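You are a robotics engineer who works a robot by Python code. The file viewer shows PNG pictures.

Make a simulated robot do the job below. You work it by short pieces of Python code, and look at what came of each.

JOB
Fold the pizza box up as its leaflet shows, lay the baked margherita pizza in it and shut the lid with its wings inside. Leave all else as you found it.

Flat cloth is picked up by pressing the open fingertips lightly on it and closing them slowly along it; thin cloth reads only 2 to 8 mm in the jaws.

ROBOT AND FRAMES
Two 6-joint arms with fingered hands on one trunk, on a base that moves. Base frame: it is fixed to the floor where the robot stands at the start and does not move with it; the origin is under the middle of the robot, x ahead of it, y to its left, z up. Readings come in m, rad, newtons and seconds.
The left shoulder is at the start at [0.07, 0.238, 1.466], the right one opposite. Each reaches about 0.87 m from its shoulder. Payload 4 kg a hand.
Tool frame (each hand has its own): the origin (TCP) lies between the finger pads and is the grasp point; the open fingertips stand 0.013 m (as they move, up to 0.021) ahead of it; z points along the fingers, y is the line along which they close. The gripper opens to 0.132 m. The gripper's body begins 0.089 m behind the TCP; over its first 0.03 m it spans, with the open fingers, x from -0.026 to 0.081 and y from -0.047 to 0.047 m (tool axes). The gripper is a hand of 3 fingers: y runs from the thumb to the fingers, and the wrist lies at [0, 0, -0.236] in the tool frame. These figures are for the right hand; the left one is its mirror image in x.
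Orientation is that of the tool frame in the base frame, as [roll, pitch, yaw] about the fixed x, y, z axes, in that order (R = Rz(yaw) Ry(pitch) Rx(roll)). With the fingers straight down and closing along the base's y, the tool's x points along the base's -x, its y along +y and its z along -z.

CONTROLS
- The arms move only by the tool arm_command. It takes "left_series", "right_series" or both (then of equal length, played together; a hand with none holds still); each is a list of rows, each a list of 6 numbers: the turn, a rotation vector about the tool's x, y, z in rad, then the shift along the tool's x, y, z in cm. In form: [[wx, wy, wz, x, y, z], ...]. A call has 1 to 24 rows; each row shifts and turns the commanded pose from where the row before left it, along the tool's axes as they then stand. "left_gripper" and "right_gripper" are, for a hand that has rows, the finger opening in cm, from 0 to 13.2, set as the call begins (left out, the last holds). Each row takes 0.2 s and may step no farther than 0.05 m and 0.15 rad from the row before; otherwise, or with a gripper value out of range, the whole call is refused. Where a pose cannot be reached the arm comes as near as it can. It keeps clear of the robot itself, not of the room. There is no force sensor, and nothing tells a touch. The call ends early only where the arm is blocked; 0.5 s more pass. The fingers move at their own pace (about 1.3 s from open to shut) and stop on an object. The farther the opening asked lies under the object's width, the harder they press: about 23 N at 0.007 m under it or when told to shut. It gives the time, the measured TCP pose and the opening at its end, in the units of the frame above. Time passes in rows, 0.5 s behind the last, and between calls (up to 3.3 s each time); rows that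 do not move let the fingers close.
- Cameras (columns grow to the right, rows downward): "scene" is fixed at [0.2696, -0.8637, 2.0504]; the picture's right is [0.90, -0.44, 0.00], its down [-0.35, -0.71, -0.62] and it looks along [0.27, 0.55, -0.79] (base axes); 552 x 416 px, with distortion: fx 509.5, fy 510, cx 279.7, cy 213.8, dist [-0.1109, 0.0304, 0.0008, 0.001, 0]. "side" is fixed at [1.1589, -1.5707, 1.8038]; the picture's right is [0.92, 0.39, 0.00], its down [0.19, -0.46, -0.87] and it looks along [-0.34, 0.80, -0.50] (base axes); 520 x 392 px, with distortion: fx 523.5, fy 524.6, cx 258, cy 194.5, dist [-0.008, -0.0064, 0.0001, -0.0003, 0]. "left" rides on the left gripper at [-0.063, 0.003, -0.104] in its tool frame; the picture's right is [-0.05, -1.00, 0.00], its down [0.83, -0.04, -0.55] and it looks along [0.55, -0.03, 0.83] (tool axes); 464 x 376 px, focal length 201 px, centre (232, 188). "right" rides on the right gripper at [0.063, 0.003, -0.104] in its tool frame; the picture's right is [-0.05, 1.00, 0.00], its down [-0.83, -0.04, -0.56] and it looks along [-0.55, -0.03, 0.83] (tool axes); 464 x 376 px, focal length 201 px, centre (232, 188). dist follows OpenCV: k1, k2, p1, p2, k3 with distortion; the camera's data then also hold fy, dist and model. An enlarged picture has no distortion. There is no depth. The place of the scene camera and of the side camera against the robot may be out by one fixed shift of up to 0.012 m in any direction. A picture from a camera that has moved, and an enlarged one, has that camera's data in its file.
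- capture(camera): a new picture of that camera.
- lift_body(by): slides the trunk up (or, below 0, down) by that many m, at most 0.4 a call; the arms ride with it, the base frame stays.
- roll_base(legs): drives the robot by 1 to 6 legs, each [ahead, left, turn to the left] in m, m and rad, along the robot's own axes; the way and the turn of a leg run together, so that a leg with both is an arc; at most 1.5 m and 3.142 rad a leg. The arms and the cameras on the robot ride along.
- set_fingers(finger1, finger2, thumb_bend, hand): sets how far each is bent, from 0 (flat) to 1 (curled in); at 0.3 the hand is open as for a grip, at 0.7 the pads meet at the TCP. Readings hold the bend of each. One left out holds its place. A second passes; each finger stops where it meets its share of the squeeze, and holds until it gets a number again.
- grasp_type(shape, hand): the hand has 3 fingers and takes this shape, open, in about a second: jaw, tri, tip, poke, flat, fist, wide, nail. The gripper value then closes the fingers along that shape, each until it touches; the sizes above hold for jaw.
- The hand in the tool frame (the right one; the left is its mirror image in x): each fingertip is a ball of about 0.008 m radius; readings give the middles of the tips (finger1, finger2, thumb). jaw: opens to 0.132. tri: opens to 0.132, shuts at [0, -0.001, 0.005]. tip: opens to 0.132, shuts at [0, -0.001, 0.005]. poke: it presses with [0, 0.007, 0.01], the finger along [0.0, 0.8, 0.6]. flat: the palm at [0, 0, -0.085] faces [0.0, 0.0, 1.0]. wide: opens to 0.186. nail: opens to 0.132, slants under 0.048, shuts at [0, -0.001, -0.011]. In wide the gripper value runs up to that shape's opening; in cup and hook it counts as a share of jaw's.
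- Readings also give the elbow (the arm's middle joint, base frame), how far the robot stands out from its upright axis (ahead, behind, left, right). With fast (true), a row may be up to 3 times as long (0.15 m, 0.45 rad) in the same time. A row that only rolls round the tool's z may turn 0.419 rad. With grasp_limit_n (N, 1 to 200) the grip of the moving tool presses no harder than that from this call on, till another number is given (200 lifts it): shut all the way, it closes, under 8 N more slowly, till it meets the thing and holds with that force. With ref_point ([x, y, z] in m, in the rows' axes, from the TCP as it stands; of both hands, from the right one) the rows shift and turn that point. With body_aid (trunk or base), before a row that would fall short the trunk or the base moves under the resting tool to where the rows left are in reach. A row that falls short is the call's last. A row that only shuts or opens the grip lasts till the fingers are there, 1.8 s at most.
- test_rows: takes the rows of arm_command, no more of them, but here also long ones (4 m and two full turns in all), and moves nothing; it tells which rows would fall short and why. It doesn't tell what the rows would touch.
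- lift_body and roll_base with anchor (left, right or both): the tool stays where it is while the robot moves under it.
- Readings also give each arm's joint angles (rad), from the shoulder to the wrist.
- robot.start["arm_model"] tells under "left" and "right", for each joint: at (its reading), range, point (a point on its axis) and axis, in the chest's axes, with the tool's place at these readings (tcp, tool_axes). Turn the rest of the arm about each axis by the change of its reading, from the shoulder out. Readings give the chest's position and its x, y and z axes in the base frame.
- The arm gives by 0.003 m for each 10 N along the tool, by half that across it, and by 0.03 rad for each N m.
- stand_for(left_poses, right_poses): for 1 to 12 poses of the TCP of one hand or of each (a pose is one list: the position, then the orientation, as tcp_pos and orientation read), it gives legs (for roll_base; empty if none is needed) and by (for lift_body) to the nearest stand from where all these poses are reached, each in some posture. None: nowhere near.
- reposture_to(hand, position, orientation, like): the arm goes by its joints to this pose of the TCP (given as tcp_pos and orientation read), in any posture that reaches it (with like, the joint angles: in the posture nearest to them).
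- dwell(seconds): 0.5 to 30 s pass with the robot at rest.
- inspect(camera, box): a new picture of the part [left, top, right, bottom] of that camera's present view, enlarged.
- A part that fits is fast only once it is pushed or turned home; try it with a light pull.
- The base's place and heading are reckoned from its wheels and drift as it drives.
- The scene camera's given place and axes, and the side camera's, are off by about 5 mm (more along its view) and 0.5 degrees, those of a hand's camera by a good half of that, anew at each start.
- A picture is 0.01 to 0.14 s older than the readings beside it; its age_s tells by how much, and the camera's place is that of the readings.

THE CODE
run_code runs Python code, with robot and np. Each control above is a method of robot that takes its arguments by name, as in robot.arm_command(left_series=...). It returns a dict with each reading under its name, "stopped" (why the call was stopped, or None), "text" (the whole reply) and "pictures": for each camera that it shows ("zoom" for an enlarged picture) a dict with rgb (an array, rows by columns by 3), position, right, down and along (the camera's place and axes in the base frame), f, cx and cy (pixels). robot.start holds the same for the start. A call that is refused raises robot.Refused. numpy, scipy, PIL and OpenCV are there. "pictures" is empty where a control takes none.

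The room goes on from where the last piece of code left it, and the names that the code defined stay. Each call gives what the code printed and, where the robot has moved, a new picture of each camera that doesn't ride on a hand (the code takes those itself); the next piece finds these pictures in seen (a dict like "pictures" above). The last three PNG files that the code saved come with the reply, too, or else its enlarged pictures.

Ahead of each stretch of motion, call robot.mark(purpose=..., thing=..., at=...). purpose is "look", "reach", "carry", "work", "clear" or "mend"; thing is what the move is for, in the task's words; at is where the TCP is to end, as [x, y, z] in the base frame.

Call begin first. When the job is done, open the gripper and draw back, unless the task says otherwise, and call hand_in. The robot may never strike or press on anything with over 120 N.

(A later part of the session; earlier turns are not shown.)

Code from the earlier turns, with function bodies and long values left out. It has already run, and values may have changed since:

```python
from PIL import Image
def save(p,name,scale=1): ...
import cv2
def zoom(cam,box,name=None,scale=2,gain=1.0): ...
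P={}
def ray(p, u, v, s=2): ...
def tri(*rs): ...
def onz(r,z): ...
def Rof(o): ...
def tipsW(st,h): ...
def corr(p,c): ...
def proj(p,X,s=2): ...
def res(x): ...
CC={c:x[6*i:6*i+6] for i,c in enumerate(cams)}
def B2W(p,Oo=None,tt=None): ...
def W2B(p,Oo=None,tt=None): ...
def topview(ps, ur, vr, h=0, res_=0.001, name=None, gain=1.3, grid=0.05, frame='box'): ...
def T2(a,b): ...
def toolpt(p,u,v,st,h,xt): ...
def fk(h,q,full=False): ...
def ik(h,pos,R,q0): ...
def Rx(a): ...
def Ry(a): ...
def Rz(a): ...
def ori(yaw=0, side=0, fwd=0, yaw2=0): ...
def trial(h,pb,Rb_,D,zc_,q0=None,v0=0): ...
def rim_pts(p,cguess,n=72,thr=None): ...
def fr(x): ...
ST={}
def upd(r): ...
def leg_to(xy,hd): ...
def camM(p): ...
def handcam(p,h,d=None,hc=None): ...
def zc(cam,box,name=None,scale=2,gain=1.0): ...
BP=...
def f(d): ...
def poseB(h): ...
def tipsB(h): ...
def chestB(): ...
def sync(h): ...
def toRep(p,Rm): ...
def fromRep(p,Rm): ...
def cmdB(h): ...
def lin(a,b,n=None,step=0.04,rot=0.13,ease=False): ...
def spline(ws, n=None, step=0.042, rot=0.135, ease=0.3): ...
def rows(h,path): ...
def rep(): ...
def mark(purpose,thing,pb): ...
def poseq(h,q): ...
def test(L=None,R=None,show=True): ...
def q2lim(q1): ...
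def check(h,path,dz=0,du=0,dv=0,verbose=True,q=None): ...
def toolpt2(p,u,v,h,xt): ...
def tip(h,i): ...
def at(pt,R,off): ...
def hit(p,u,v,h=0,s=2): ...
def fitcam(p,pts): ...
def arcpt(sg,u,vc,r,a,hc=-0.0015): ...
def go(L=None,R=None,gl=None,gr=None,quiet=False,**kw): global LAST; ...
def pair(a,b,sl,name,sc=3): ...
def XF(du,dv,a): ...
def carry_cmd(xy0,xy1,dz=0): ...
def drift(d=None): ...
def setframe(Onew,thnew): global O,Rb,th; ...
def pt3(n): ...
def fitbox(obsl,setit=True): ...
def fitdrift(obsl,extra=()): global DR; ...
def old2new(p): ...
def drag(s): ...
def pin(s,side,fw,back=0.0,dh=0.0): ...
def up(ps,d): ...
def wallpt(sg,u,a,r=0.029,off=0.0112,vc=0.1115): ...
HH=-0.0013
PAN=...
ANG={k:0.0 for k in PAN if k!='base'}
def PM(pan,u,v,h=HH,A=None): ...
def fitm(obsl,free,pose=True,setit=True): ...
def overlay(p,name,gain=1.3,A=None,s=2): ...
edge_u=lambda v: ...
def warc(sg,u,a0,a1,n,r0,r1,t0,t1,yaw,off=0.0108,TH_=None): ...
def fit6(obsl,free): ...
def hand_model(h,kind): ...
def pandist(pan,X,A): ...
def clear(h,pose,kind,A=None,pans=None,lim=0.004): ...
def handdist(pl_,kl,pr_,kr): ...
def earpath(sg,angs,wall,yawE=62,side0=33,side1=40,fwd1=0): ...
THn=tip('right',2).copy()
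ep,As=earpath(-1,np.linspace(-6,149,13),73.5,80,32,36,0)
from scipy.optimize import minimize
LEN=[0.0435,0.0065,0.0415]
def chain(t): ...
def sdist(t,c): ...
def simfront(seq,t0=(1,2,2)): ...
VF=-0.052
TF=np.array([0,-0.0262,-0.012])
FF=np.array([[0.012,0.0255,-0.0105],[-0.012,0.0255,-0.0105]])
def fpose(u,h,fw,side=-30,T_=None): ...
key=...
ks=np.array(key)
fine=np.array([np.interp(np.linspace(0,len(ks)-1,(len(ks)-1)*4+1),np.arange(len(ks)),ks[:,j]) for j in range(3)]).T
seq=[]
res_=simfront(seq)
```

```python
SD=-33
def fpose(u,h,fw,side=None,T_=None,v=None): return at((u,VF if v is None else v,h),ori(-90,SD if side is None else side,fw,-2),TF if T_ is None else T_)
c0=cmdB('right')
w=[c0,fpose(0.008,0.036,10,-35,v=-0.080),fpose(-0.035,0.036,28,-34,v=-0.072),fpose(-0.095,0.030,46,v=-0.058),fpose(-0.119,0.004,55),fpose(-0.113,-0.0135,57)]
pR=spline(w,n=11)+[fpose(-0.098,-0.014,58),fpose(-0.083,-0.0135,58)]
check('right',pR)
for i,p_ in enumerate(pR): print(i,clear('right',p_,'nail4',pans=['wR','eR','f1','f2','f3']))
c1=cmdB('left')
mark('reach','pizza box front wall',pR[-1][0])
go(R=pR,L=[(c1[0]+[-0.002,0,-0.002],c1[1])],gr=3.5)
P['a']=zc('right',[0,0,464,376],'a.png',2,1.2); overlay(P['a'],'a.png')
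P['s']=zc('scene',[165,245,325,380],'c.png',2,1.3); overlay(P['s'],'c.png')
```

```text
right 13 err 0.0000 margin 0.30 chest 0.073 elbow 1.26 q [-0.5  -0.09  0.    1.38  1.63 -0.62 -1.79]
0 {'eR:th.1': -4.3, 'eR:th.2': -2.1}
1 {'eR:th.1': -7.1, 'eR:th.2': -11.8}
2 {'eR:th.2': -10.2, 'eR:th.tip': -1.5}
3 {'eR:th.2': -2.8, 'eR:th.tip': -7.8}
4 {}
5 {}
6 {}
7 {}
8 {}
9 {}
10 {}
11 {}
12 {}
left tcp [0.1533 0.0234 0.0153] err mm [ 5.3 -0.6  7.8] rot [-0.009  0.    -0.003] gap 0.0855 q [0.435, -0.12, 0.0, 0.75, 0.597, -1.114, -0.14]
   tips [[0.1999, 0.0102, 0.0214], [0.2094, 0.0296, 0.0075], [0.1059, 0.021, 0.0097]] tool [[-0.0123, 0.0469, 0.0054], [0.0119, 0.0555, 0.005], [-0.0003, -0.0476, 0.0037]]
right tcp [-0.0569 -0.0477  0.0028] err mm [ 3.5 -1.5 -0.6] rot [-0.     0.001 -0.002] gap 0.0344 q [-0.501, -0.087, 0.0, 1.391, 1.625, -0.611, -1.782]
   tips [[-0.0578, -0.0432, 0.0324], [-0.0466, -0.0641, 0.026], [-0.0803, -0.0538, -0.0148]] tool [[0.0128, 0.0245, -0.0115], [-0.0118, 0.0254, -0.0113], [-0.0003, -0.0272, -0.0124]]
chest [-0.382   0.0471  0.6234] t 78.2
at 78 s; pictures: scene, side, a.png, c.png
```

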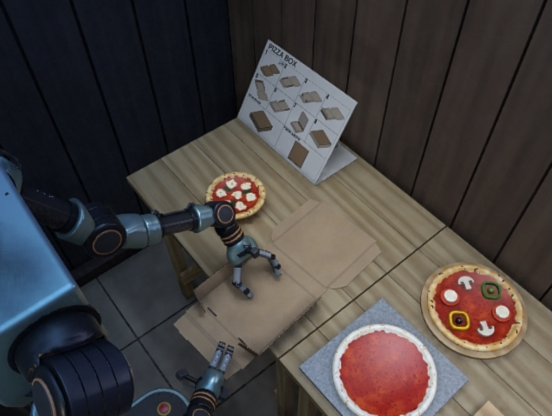

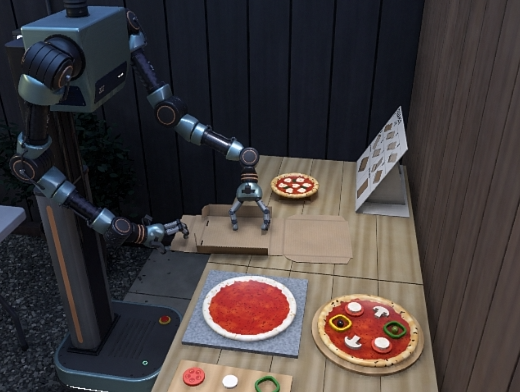

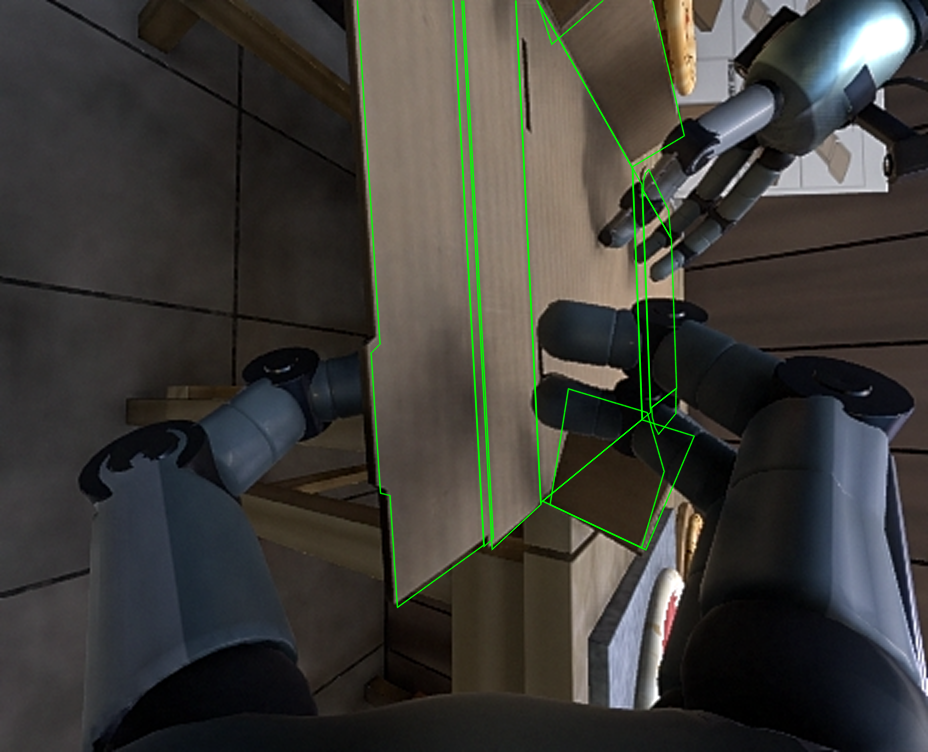

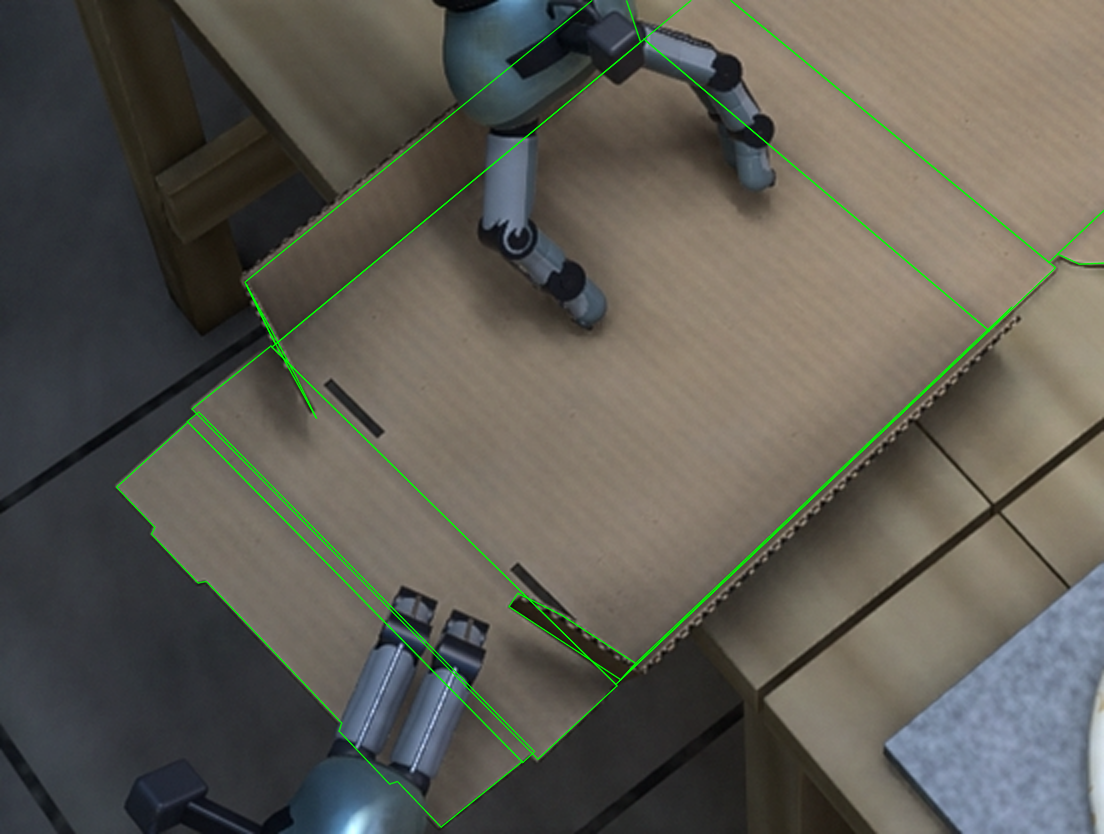

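```python
print(ANG)
print(PAN)
print(poseB('left'), poseB('right'))
```

```text
{'wR': 73, 'wL': 73, 'eR': 74.5, 'eL': 74, 'f1': np.float64(2.0149783402041392), 'f2': 0.0, 'f3': 0.0, 'bk': 0.0, 'lid': 0.0, 'gR': 0.0, 'gL': 0.0}
{'base': (None, None, None, [(-0.002, -0.1115), (-0.002, 0.1115), (0.229, 0.1115), (0.229, -0.1115)]), 'wR': ('base', (0, -0.1115), (-1, 0, 0), [(0, -0.1115), (0, -0.1542), (0.2267, -0.1542), (0.2267, -0.1115)]), 'wL': ('base', (0, 0.1115), (1, 0, 0), [(0, 0.1115), (0, 0.1542), (0.2267, 0.1542), (0.2267, 0.1115)]), 'eR': ('wR', (0, 0), (0, 1, 0), [(0, -0.115), (-0.0553, -0.115), (-0.0553, -0.1429), (-0.0357, -0.1526), (0, -0.1526)]), 'eL': ('wL', (0, 0), (0, 1, 0), [(0, 0.115), (-0.0553, 0.115), (-0.0553, 0.1429), (-0.0357, 0.1526), (0, 0.1526)]), 'f1': ('base', (-0.002, 0), (0, 1, 0), [(-0.002, -0.1123), (-0.0467, -0.1123), (-0.0467, 0.1123), (-0.002, 0.1123)]), 'f2': ('f1', (-0.0455, 0), (0, 1, 0), [(-0.0455, -0.109), (-0.052, -0.109), (-0.052, 0.109), (-0.0455, 0.109)]), 'f3': ('f2', (-0.052, 0), (0, 1, 0), [(-0.052, -0.1085), (-0.0935, -0.1056), (-0.0935, -0.079), (-0.0965, -0.0775), (-0.0965, -0.046), (-0.0935, -0.044), (-0.0935, 0.044), (-0.0965, 0.046), (-0.0965, 0.0775), (-0.0935, 0.079), (-0.0935, 0.1056), (-0.052, 0.1085)]), 'bk': ('base', (0.229, 0), (0, -1, 0), [(0.229, -0.1115), (0.274, -0.1115), (0.274, 0.1115), (0.229, 0.1115)]), 'lid': ('bk', (0.274, 0), (0, -1, 0), [(0.274, -0.1075), (0.4965, -0.1075), (0.4965, 0.1075), (0.274, 0.1075)]), 'gR': ('lid', (0, -0.1065), (-1, 0, 0), [(0.28, -0.1075), (0.283, -0.118), (0.296, -0.13), (0.318, -0.1417), (0.4767, -0.1417), (0.49, -0.1075)]), 'gL': ('lid', (0, 0.1065), (1, 0, 0), [(0.28, 0.1075), (0.283, 0.118), (0.296, 0.13), (0.318, 0.1417), (0.4767, 0.1417), (0.49, 0.1075)])}
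(array([0.1533, 0.0234, 0.0153]), array([[ 0.0391,  0.9981,  0.0466],
       [ 0.7933, -0.0027, -0.6088],
       [-0.6076,  0.0608, -0.7919]])) (array([-0.0569, -0.0477,  0.0028]), array([[-0.4299,  0.5307,  0.7304],
       [ 0.8554, -0.0194,  0.5176],
       [ 0.2888,  0.8473, -0.4457]]))
at 78 s; pictures: none, as the robot has not moved
```

```python
cs=robot.capture(camera='scene')['pictures']['scene']
pc=corr(cs,CC['scene'])
print(proj(pc,B2W(np.array([[-0.1,-0.16,0],[-0.1,0.16,0],[0.5,0.16,0],[0.5,-0.16,0]]))))
cs2=robot.capture(camera='side')['pictures']['side']
pc2=corr(cs2,CC['side'])
print(proj(pc2,B2W(np.array([[-0.1,-0.16,0],[-0.1,0.16,0],[0.5,0.16,0],[0.5,-0.16,0]]))))
Image.fromarray(cv2.resize(cs['rgb'],None,fx=2,fy=2,interpolation=cv2.INTER_CUBIC)).save('a.png')
Image.fromarray(cv2.resize(cs2['rgb'],None,fx=2,fy=2,interpolation=cv2.INTER_CUBIC)).save('b.png')
```

```text
[[478.3106 799.7149]
 [315.944  628.6086]
 [620.842  382.992 ]
 [783.2618 501.082 ]]
[[329.2025 520.4692]
 [368.2365 415.9943]
 [695.7095 426.4858]
 [711.8472 535.2304]]
at 78 s; pictures: a.png, b.png
```

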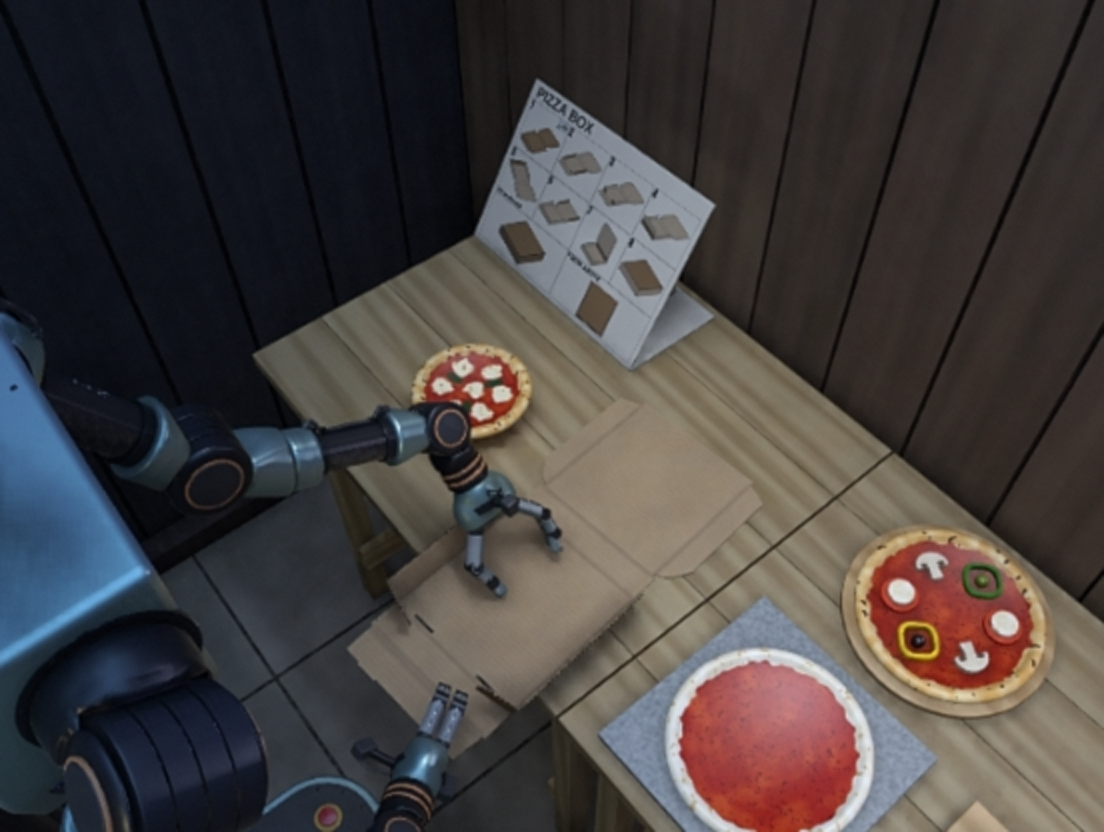

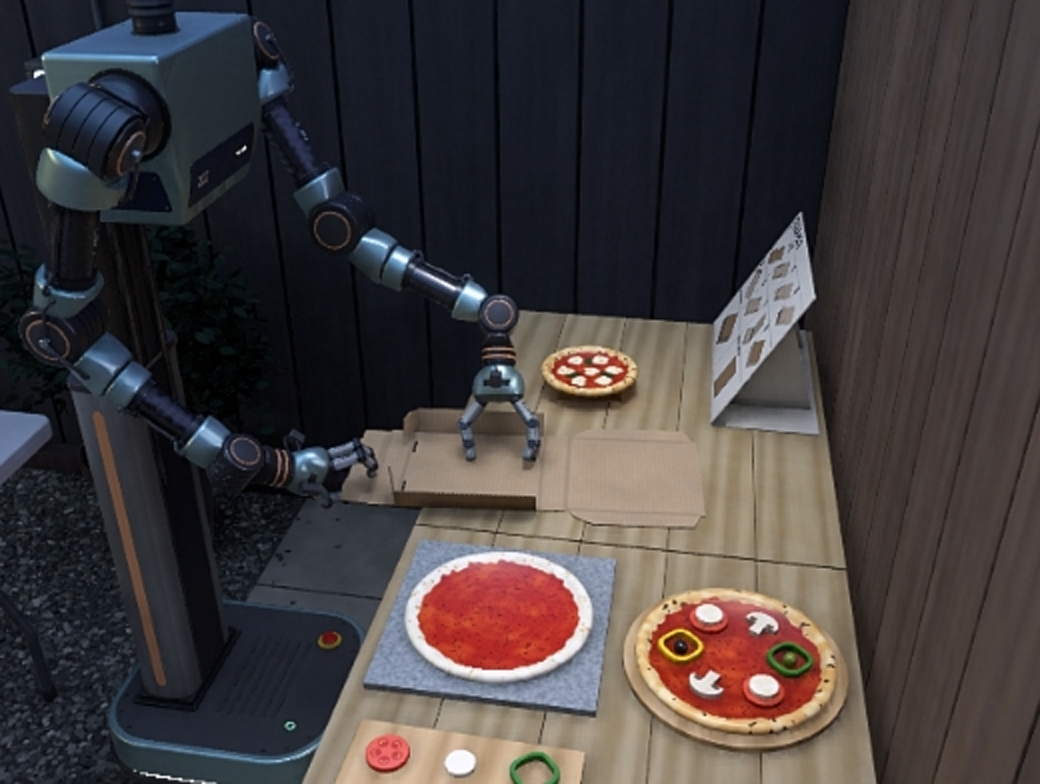

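```python
P['s']=zc('scene',[160,240,340,390],'s0.png',2,1.3); overlay(P['s'],'a.png')
P['d']=zc('side',[160,190,290,270],'d0.png',2,1.5); overlay(P['d'],'b.png',1.5)
pr=robot.capture(camera='right')['pictures']['right']; P['r']=handcam(pr,'right'); overlay(P['r'],'c.png')
```

```text
at 78 s; pictures: d0.png, b.png, c.png
```

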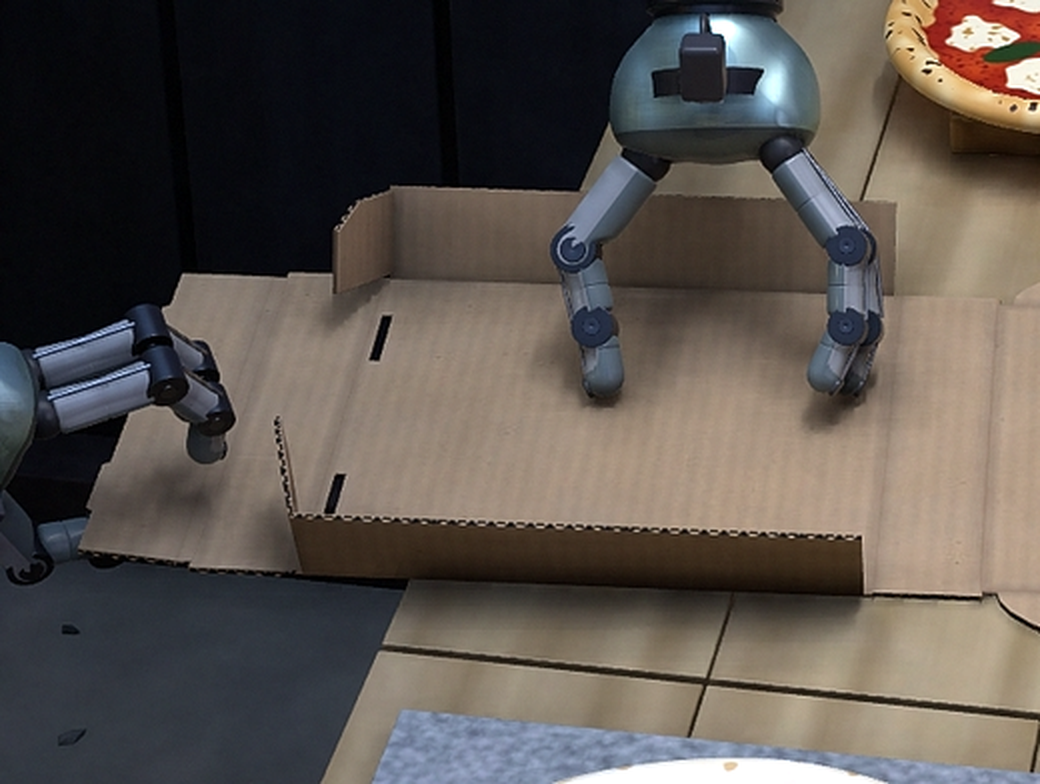

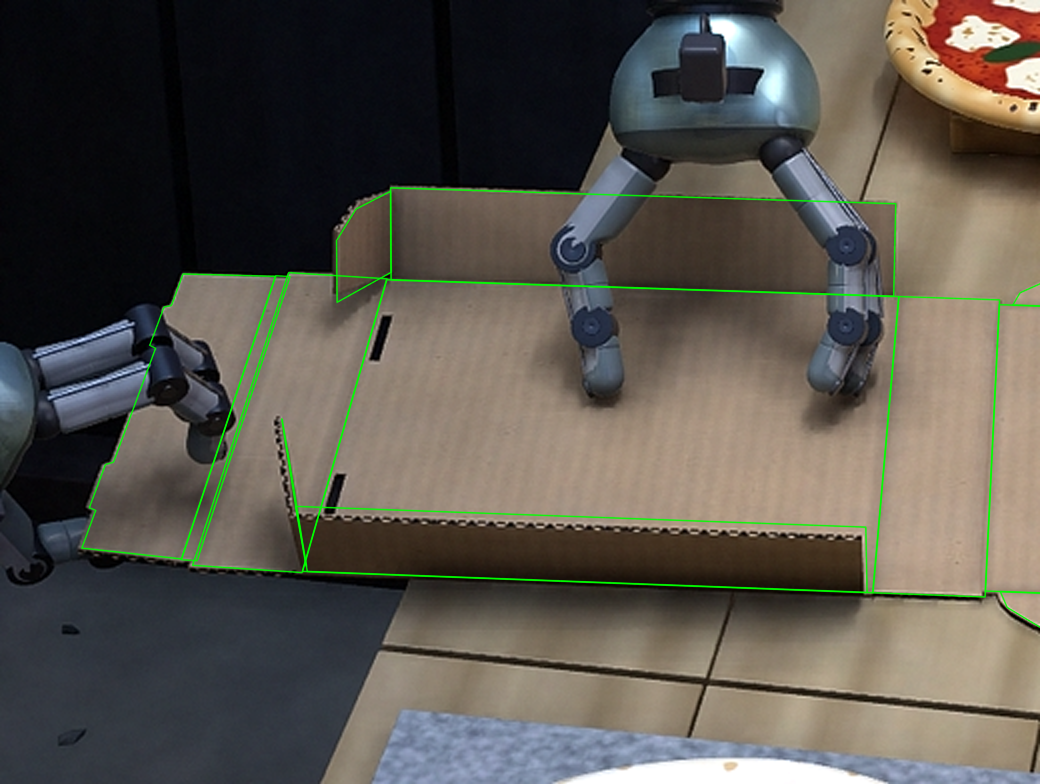

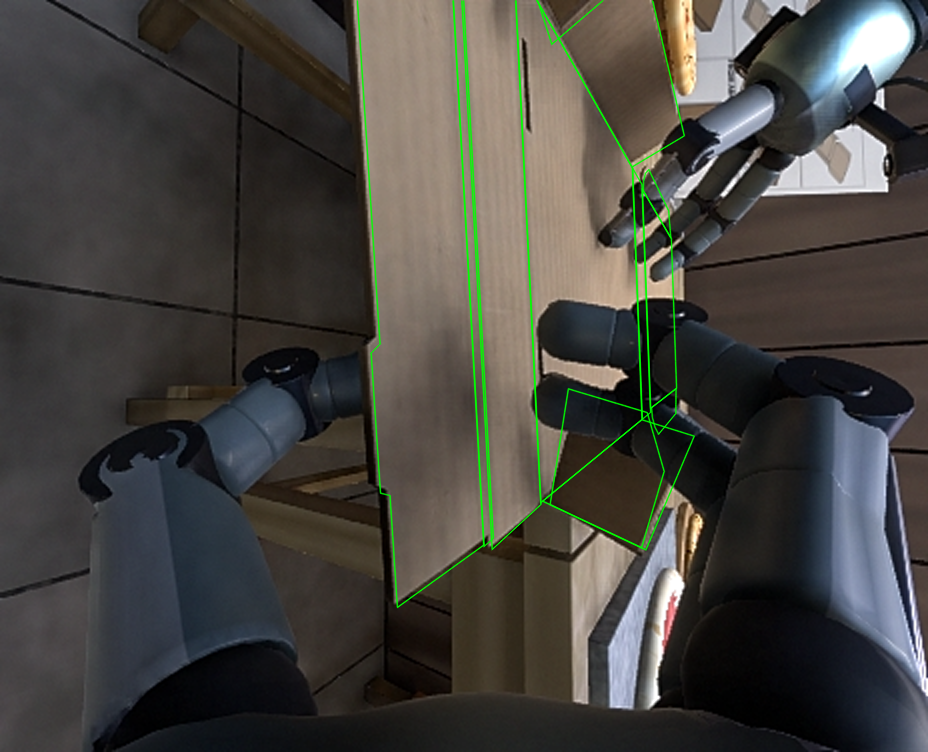

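```python
fitm([(P['d'],('wR',0.2267,-0.1542),862,538),(P['d'],('wR',0.0,-0.1542),291,516),(P['d'],('wL',0.2267,0.1542),895,203),(P['d'],('wL',0,0.1542),391,188),
      (P['d'],('eL',-0.0553,0.115),334,293),(P['d'],('eL',-0.0553,0.1429),335,232),(P['d'],('eR',-0.0553,-0.1429),277,418),(P['r'],('wR',0,-0.1542),645,551)],['wR','wL','eR','eL'],pose=False,setit=False)
for e,s in (('eR',-1),('eL',1)):
    print(e,[np.round(PM(e,u,s*v),4).tolist() for u,v in [(0,0.115),(-0.0553,0.115),(-0.0553,0.1429),(-0.0357,0.1526),(0,0.1526)]])
print(TF,THn,VF,SD)
```

```text
box moved [-0.  0.  0.] -0.00 {'wR': 68.3, 'wL': 69.4, 'eR': 73.5, 'eL': 72.8} res [ 2.9 -4.   2.9 -2.9  0.5 -1.   0.1 -1.9  0.4  1.  -0.4 -0.5 -0.1 -0.6 -2.5  6.2]
eR [[0.0, -0.1125, 0.002], [-0.0148, -0.0616, 0.0176], [-0.0148, -0.0697, 0.0443], [-0.0095, -0.0906, 0.0481], [0.0, -0.1235, 0.038]]
eL [[0.0, 0.1125, 0.002], [-0.0152, 0.0617, 0.0176], [-0.0152, 0.0698, 0.0443], [-0.0098, 0.0907, 0.048], [0.0, 0.1235, 0.038]]
[ 0.     -0.0262 -0.012 ] [ 0.     -0.0294 -0.0117] -0.052 -33
at 78 s; pictures: none, as the robot has not moved
```

```python
ANG.update(wR=69,wL=69.5,eR=73.5,eL=73)
sync('right')
key=[(-0.083,0.004,61),(-0.078,0.025,67),(-0.067,0.045,75),(-0.052,0.060,84),(-0.037,0.062,90),(-0.025,0.052,92),(-0.017,0.039,91),(-0.0128,0.030,86)]
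ws=[cmdB('right')]+[fpose(*k) for k in key]
path=spline(ws,step=0.016,rot=0.1)
print(len(path))
check('right',path)
tips=np.array(ST['right_fingertips'])
for p_,R_ in path:
    X=p_+tips@R_.T
    print(np.round(X,3).tolist(),handdist(poseB('left'),'hold',(p_,R_),'nail4'),clear('right',(p_,R_),'nail4',pans=['wR','eR','eL','wL']))
test(R=path)
```

```text
10
right 10 err 0.0000 margin 0.31 chest 0.081 elbow 1.08 q [-0.32 -0.08  0.    1.11  2.24 -0.88 -2.57]
[[-0.062, -0.042, 0.044], [-0.051, -0.063, 0.038], [-0.083, -0.053, -0.004]] (0.158, 'th.tip', 'f2.tip') {}
[[-0.064, -0.042, 0.058], [-0.053, -0.063, 0.052], [-0.083, -0.052, 0.009]] (0.161, 'th.2', 'f2.tip') {}
[[-0.064, -0.041, 0.073], [-0.052, -0.062, 0.069], [-0.079, -0.052, 0.023]] (0.164, 'th.1', 'f1.tip') {}
[[-0.062, -0.041, 0.089], [-0.049, -0.062, 0.086], [-0.072, -0.052, 0.038]] (0.165, 'th.1', 'f1.tip') {}
[[-0.058, -0.041, 0.103], [-0.045, -0.062, 0.101], [-0.062, -0.052, 0.051]] (0.165, 'th.2', 'th.tip') {}
[[-0.052, -0.041, 0.112], [-0.039, -0.062, 0.111], [-0.051, -0.052, 0.059]] (0.156, 'th.2', 'th.tip') {}
[[-0.042, -0.041, 0.112], [-0.029, -0.062, 0.113], [-0.035, -0.052, 0.061]] (0.143, 'th.2', 'th.tip') {}
[[-0.031, -0.041, 0.1], [-0.018, -0.062, 0.101], [-0.023, -0.052, 0.048]] (0.131, 'th.2', 'th.tip') {}
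[[-0.023, -0.041, 0.088], [-0.01, -0.062, 0.089], [-0.017, -0.052, 0.037]] (0.123, 'th.tip', 'th.tip') {'eR:th.2': -1.3}
[[-0.015, -0.041, 0.081], [-0.003, -0.062, 0.081], [-0.013, -0.052, 0.029]] (0.119, 'th.tip', 'th.tip') {'eR:th.2': -1.5, 'eR:th.tip': 2.0}
every row is in reach
at 78 s; pictures: scene, side
```

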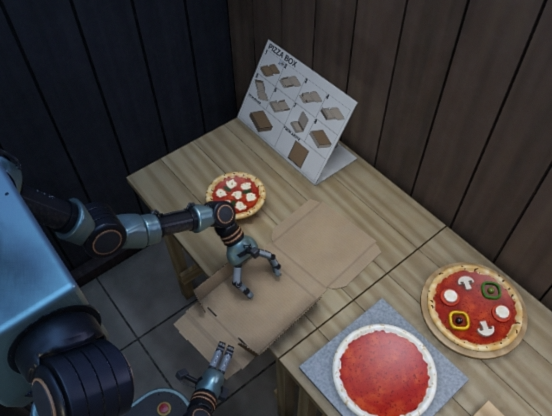

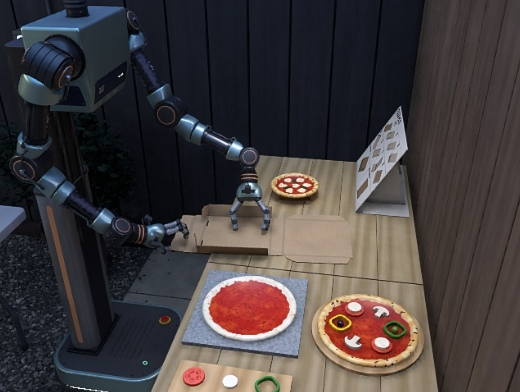

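```python
mark('work','front wall of the pizza box',path[-1][0])
go(R=path[:7])
P['d']=zc('side',[160,190,290,270],'a.png',2,1.5)
P['s']=zc('scene',[160,270,320,390],'b.png',2,1.3)
def hc(h,name=None,gain=1.3,ov=False):
    p=handcam(robot.capture(camera=h)['pictures'][h],h)
    if name:
        if ov: overlay(p,name,gain)
        else: Image.fromarray(cv2.resize(np.clip(p['rgb'].astype(float)*gain,0,255).astype(np.uint8),None,fx=2,fy=2,interpolation=cv2.INTER_CUBIC)).save(name)
    return p
P['r']=hc('right','c.png')
```

```text
left tcp [0.1532 0.0234 0.0152] err mm [ 5.2 -0.6  7.7] rot [-0.009 -0.001 -0.   ] gap 0.0848 q [0.433, -0.12, 0.0, 0.75, 0.597, -1.112, -0.138]
   tips [[0.2018, 0.0099, 0.0207], [0.207, 0.029, 0.0073], [0.1059, 0.0209, 0.0095]] tool [[-0.0122, 0.0488, 0.0063], [0.0113, 0.0532, 0.0055], [-0.0003, -0.0476, 0.0037]]
right tcp [-0.0284 -0.0457  0.0898] err mm [-3.3  0.1  2. ] rot [-0.    -0.004  0.002] gap 0.0348 q [-0.449, -0.086, 0.0, 1.271, 2.251, -0.927, -2.602]
   tips [[-0.0451, -0.0406, 0.1142], [-0.0322, -0.0616, 0.1152], [-0.0396, -0.0522, 0.0655]] tool [[0.0128, 0.0245, -0.0115], [-0.0118, 0.0254, -0.0113], [0.0003, -0.0242, -0.0132]]
chest [-0.3823  0.0472  0.6235] t 80.1
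at 80 s; pictures: scene, side, a.png, b.png, c.png
```

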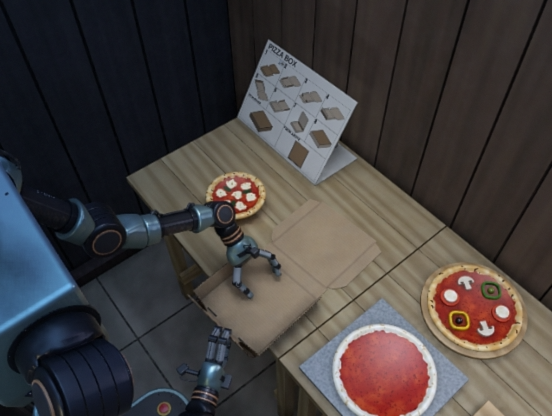

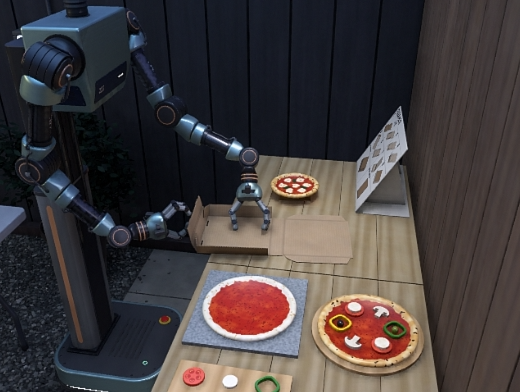

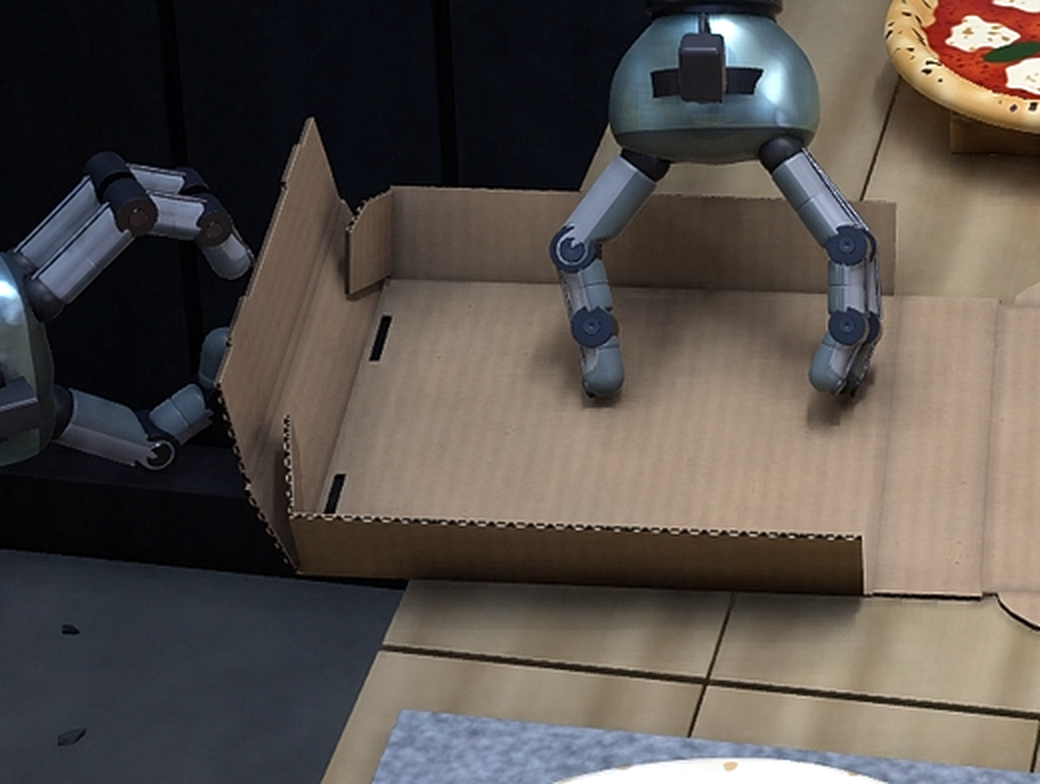

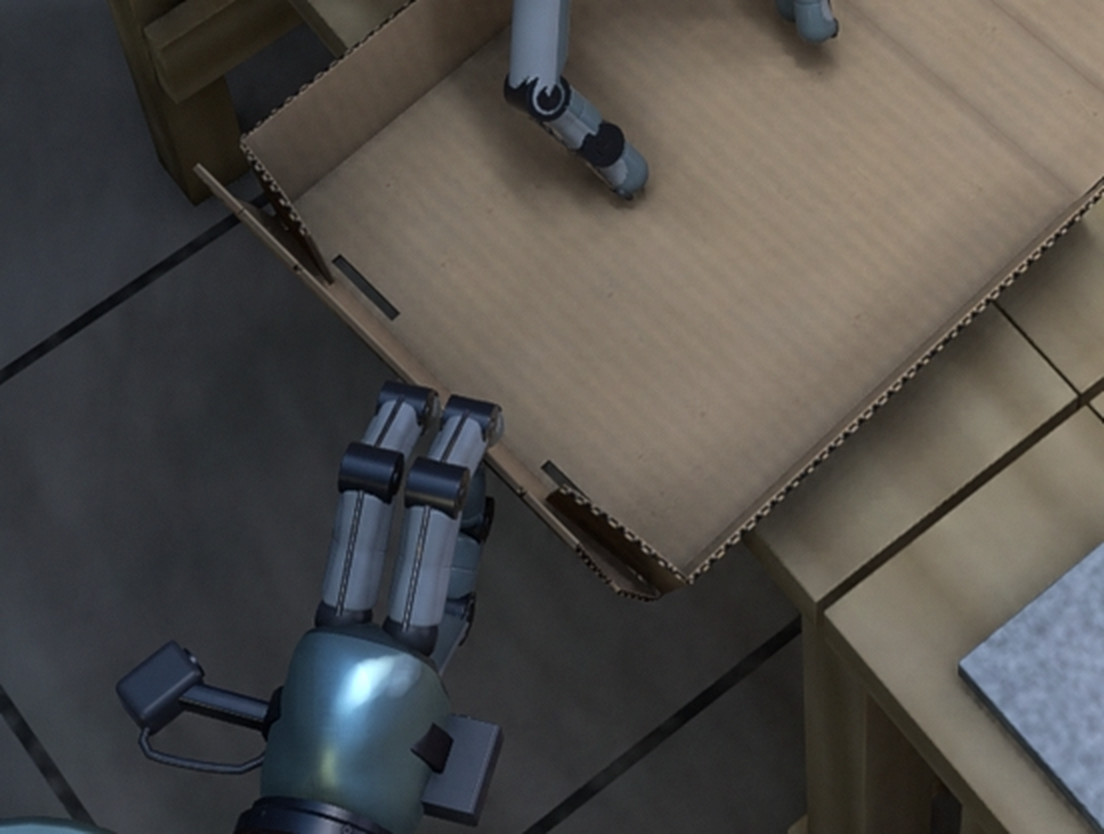

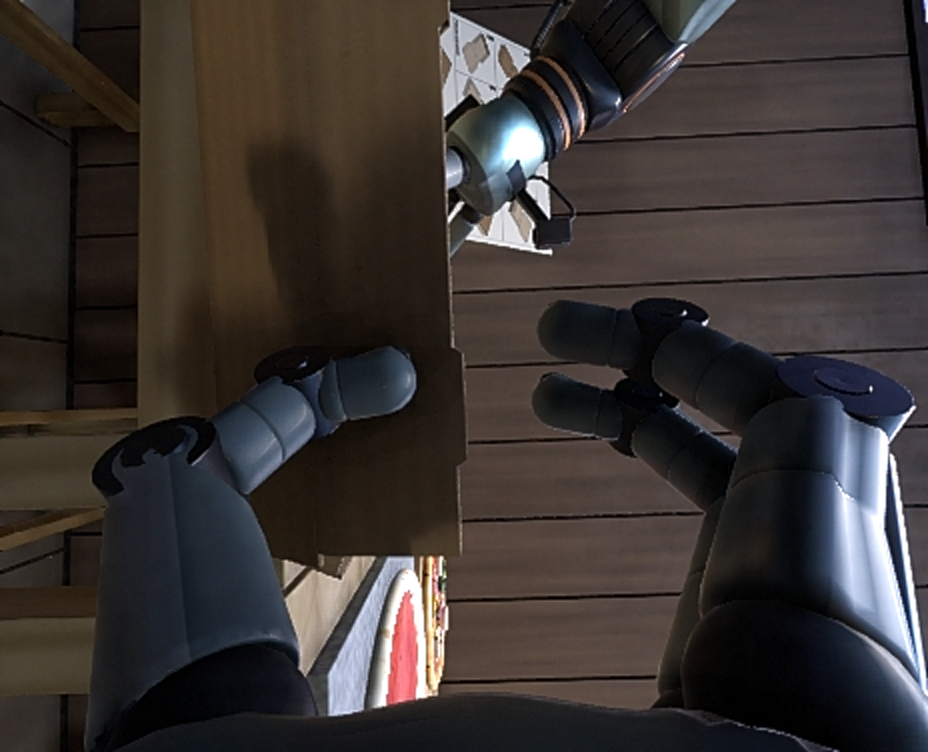

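```python
ANG.update(f1=60,f2=10,f3=10)
fitm([(P['d'],('f3',-0.0935,0.1056),310,118),(P['d'],('f3',-0.0935,-0.1056),217,388),(P['d'],('f1',-0.0467,-0.1123),249,488),(P['d'],('f1',-0.0467,0.1123),350,204),
      (P['s'],('f3',-0.0935,0.1056),197,167),(P['r'],('f3',-0.0935,-0.1056),461,554),(P['r'],('f1',-0.0467,-0.1123),322,570),(P['r'],('f3',-0.0965,-0.046),463,352)],['f1','f2','f3'],pose=False)
overlay(P['d'],'a.png',1.5); overlay(P['r'],'b.png',1.5)
print(PM('f3',-0.0935,-0.05),PM('f3',-0.0965,-0.05),PM('f3',-0.052,-0.05),PM('f1',-0.0455,-0.05))
seq=[]
for p_,R_ in spline(ws,60):
    X=p_+tips@R_.T
    seq.append([(X[2][[0,2]],0.008),(X[1][[0,2]],0.008),(X[0][[0,2]],0.008)])
out=simfront(seq)
for s_,o in list(zip(seq,out))[36::2]: print(np.round(s_[0][0],3),np.round(s_[1][0],3),np.round(o[0]),o[1])
```

```text
box moved [ 0. -0.  0.] -0.00 {'f1': 65.5, 'f2': -10.9, 'f3': 26.2} res [-0.1  0.5  3.  -5.1  0.4 -0.5 -9.5 -4.4 -2.   0.7 -1.3  0.7  2.3 -6.2 -1.2  4.5]
[-0.0304 -0.05    0.0846] [-0.0309 -0.05    0.0875] [-0.0238 -0.05    0.0436] [-0.02   -0.05    0.0383]
[-0.051  0.059] [-0.039  0.111] [42. 21. 17.] [(np.float64(0.0), 2, 28), (np.float64(-46.0), 2, 42), (np.float64(28.4), 2, 42)]
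[-0.047  0.06 ] [-0.037  0.112] [45. 22. 18.] [(np.float64(0.0), 2, 26), (np.float64(-45.1), 2, 42), (np.float64(27.9), 2, 42)]
[-0.043  0.061] [-0.035  0.113] [48. 23. 18.] [(np.float64(0.0), 2, 24), (np.float64(-44.1), 2, 42), (np.float64(27.4), 2, 42)]
[-0.039  0.061] [-0.032  0.114] [51. 24. 18.] [(np.float64(0.0), 2, 22), (np.float64(24.1), 2, 42), (np.float64(26.9), 2, 42)]
[-0.033  0.059] [-0.027  0.112] [58. 24. 18.] [(np.float64(0.0), 2, 16), (np.float64(20.2), 2, 42), (np.float64(24.6), 2, 42)]
[-0.026  0.052] [-0.021  0.105] [69. 20. 13.] [(np.float64(0.0), 2, 5), (np.float64(12.2), 2, 42), (np.float64(20.1), 2, 42)]
[-0.021  0.045] [-0.016  0.098] [76. 15.  9.] [(np.float64(0.0), 1, 4), (np.float64(6.3), 2, 42), (np.float64(16.9), 2, 42)]
[-0.018  0.039] [-0.012  0.092] [81. 12.  9.] [(np.float64(-0.0), 0, 42), (np.float64(3.4), 2, 42), (np.float64(15.7), 2, 38)]
[-0.016  0.035] [-0.009  0.088] [83. 12.  9.] [(np.float64(-0.0), 0, 38), (np.float64(2.7), 2, 38), (np.float64(14.9), 2, 34)]
[-0.014  0.032] [-0.006  0.085] [85. 12.  9.] [(np.float64(-0.0), 0, 35), (np.float64(2.0), 2, 35), (np.float64(14.2), 2, 31)]
[-0.013  0.03 ] [-0.004  0.083] [86. 12.  9.] [(np.float64(-0.0), 0, 32), (np.float64(1.3), 2, 32), (np.float64(13.5), 2, 28)]
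[-0.013  0.029] [-0.003  0.081] [87. 12.  9.] [(np.float64(-0.0), 0, 31), (np.float64(0.4), 2, 31), (np.float64(12.6), 2, 27)]
at 80 s; pictures: a.png, b.png
```

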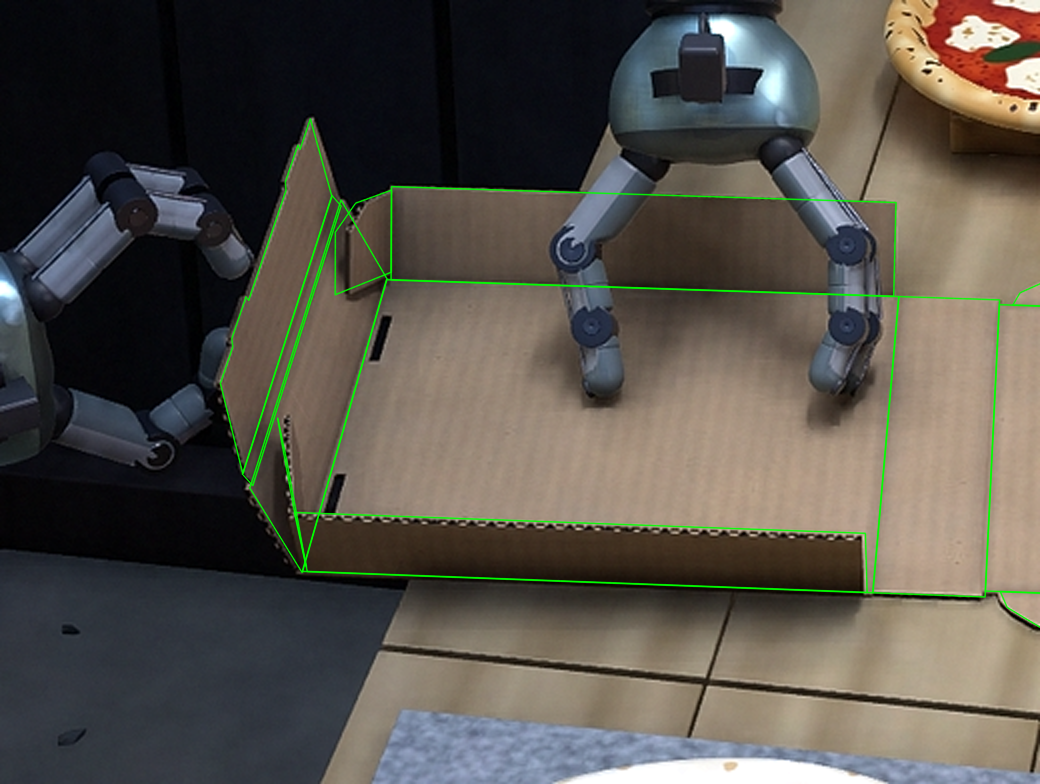

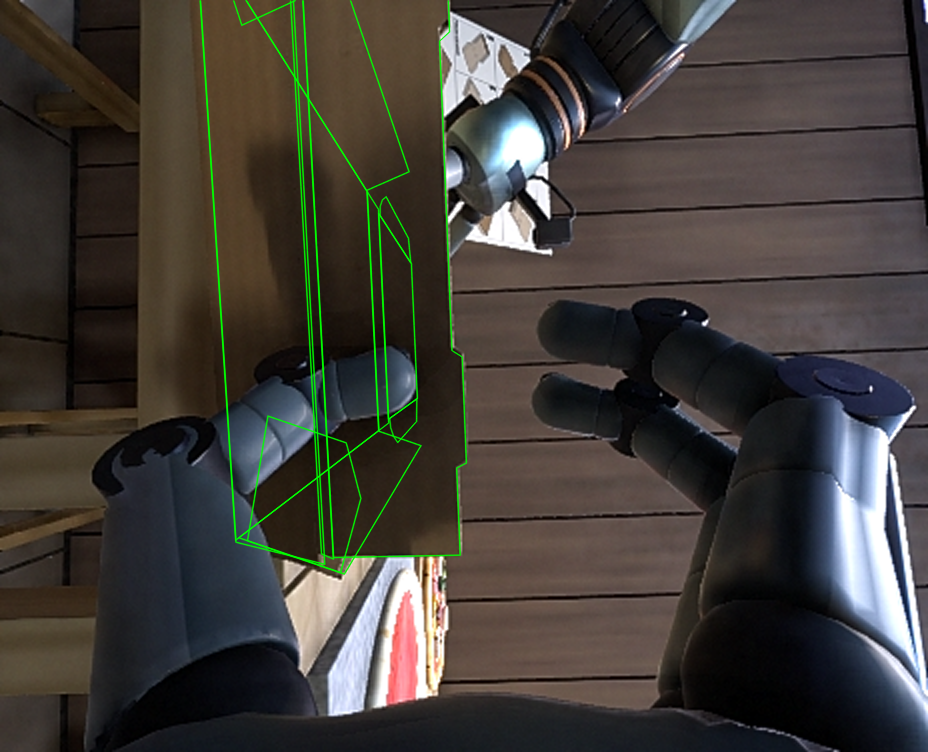

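```python
ANG.update(f1=63,f2=8,f3=8)
key2=[(-0.026,0.058,94),(-0.016,0.050,97),(-0.012,0.040,96),(-0.0105,0.031,87)]
ws=[cmdB('right')]+[fpose(*k) for k in key2]
path=spline(ws,step=0.013,rot=0.1)
check('right',path)
tips=np.array(ST['right_fingertips'])
for p_,R_ in path:
    X=p_+tips@R_.T
    print(np.round(X,3).tolist(),clear('right',(p_,R_),'nail4',A=dict(ANG,f1=90,f2=4,f3=4),pans=['f1','f2','f3'],lim=0.002))
test(R=path)
```

```text
right 4 err 0.0000 margin 0.21 chest 0.091 elbow 0.97 q [-0.31 -0.08  0.    1.09  2.26 -0.9  -2.59]
[[-0.034, -0.041, 0.106], [-0.021, -0.062, 0.108], [-0.024, -0.052, 0.058]] {}
[[-0.025, -0.041, 0.094], [-0.013, -0.062, 0.097], [-0.015, -0.052, 0.046]] {'f1:th.tip': 1.0, 'f2:th.tip': 1.0}
[[-0.019, -0.041, 0.085], [-0.006, -0.062, 0.087], [-0.012, -0.052, 0.037]] {'f1:th.2': 0.3, 'f1:th.tip': -1.4, 'f3:f2.tip': -0.1}
[[-0.014, -0.041, 0.082], [-0.001, -0.062, 0.082], [-0.012, -0.052, 0.033]] {'f1:th.2': 0.4, 'f1:th.tip': -1.7, 'f3:f2.2': -3.0, 'f3:f2.tip': -5.9}
every row is in reach
at 80 s; pictures: scene, side
```

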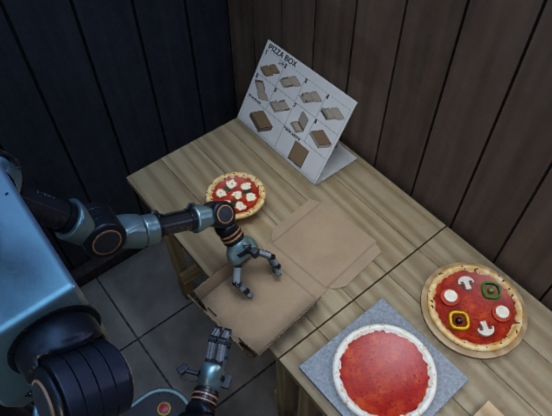

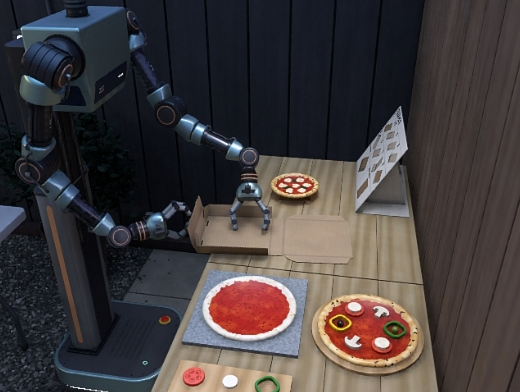

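```python
path=[fpose(*k) for k in [(-0.026,0.058,94),(-0.016,0.050,97),(-0.012,0.040,96),(-0.0105,0.031,90)]]
mark('work','front wall of the pizza box',path[-1][0])
go(R=path)
P['d']=zc('side',[160,190,290,270],'a.png',2,1.5)
P['l']=hc('left','b.png')
P['r']=hc('right','c.png')
```

```text
left tcp [0.1541 0.0251 0.0166] err mm [6.1 1.1 9.1] rot [-0.009 -0.002  0.001] gap 0.0852 q [0.436, -0.12, 0.0, 0.742, 0.599, -1.107, -0.141]
   tips [[0.2027, 0.0116, 0.0221], [0.2096, 0.0316, 0.0091], [0.1068, 0.0226, 0.0109]] tool [[-0.0122, 0.0488, 0.0063], [0.0118, 0.0549, 0.0048], [-0.0003, -0.0476, 0.0037]]
right tcp [ 0.0003 -0.0445  0.0679] err mm [ 0.5  1.3 10.7] rot [ 0.007 -0.017  0.001] gap 0.0334 q [-0.309, -0.082, 0.0, 1.072, 2.302, -0.965, -2.665]
   tips [[-0.0166, -0.0396, 0.0922], [-0.0028, -0.06, 0.0956], [-0.0122, -0.0521, 0.0492]] tool [[0.0128, 0.0245, -0.0115], [-0.0118, 0.0278, -0.0101], [0.0, -0.0185, -0.0149]]
chest [-0.3836  0.0474  0.6253] t 81.4
at 81 s; pictures: scene, side, a.png, b.png, c.png
```

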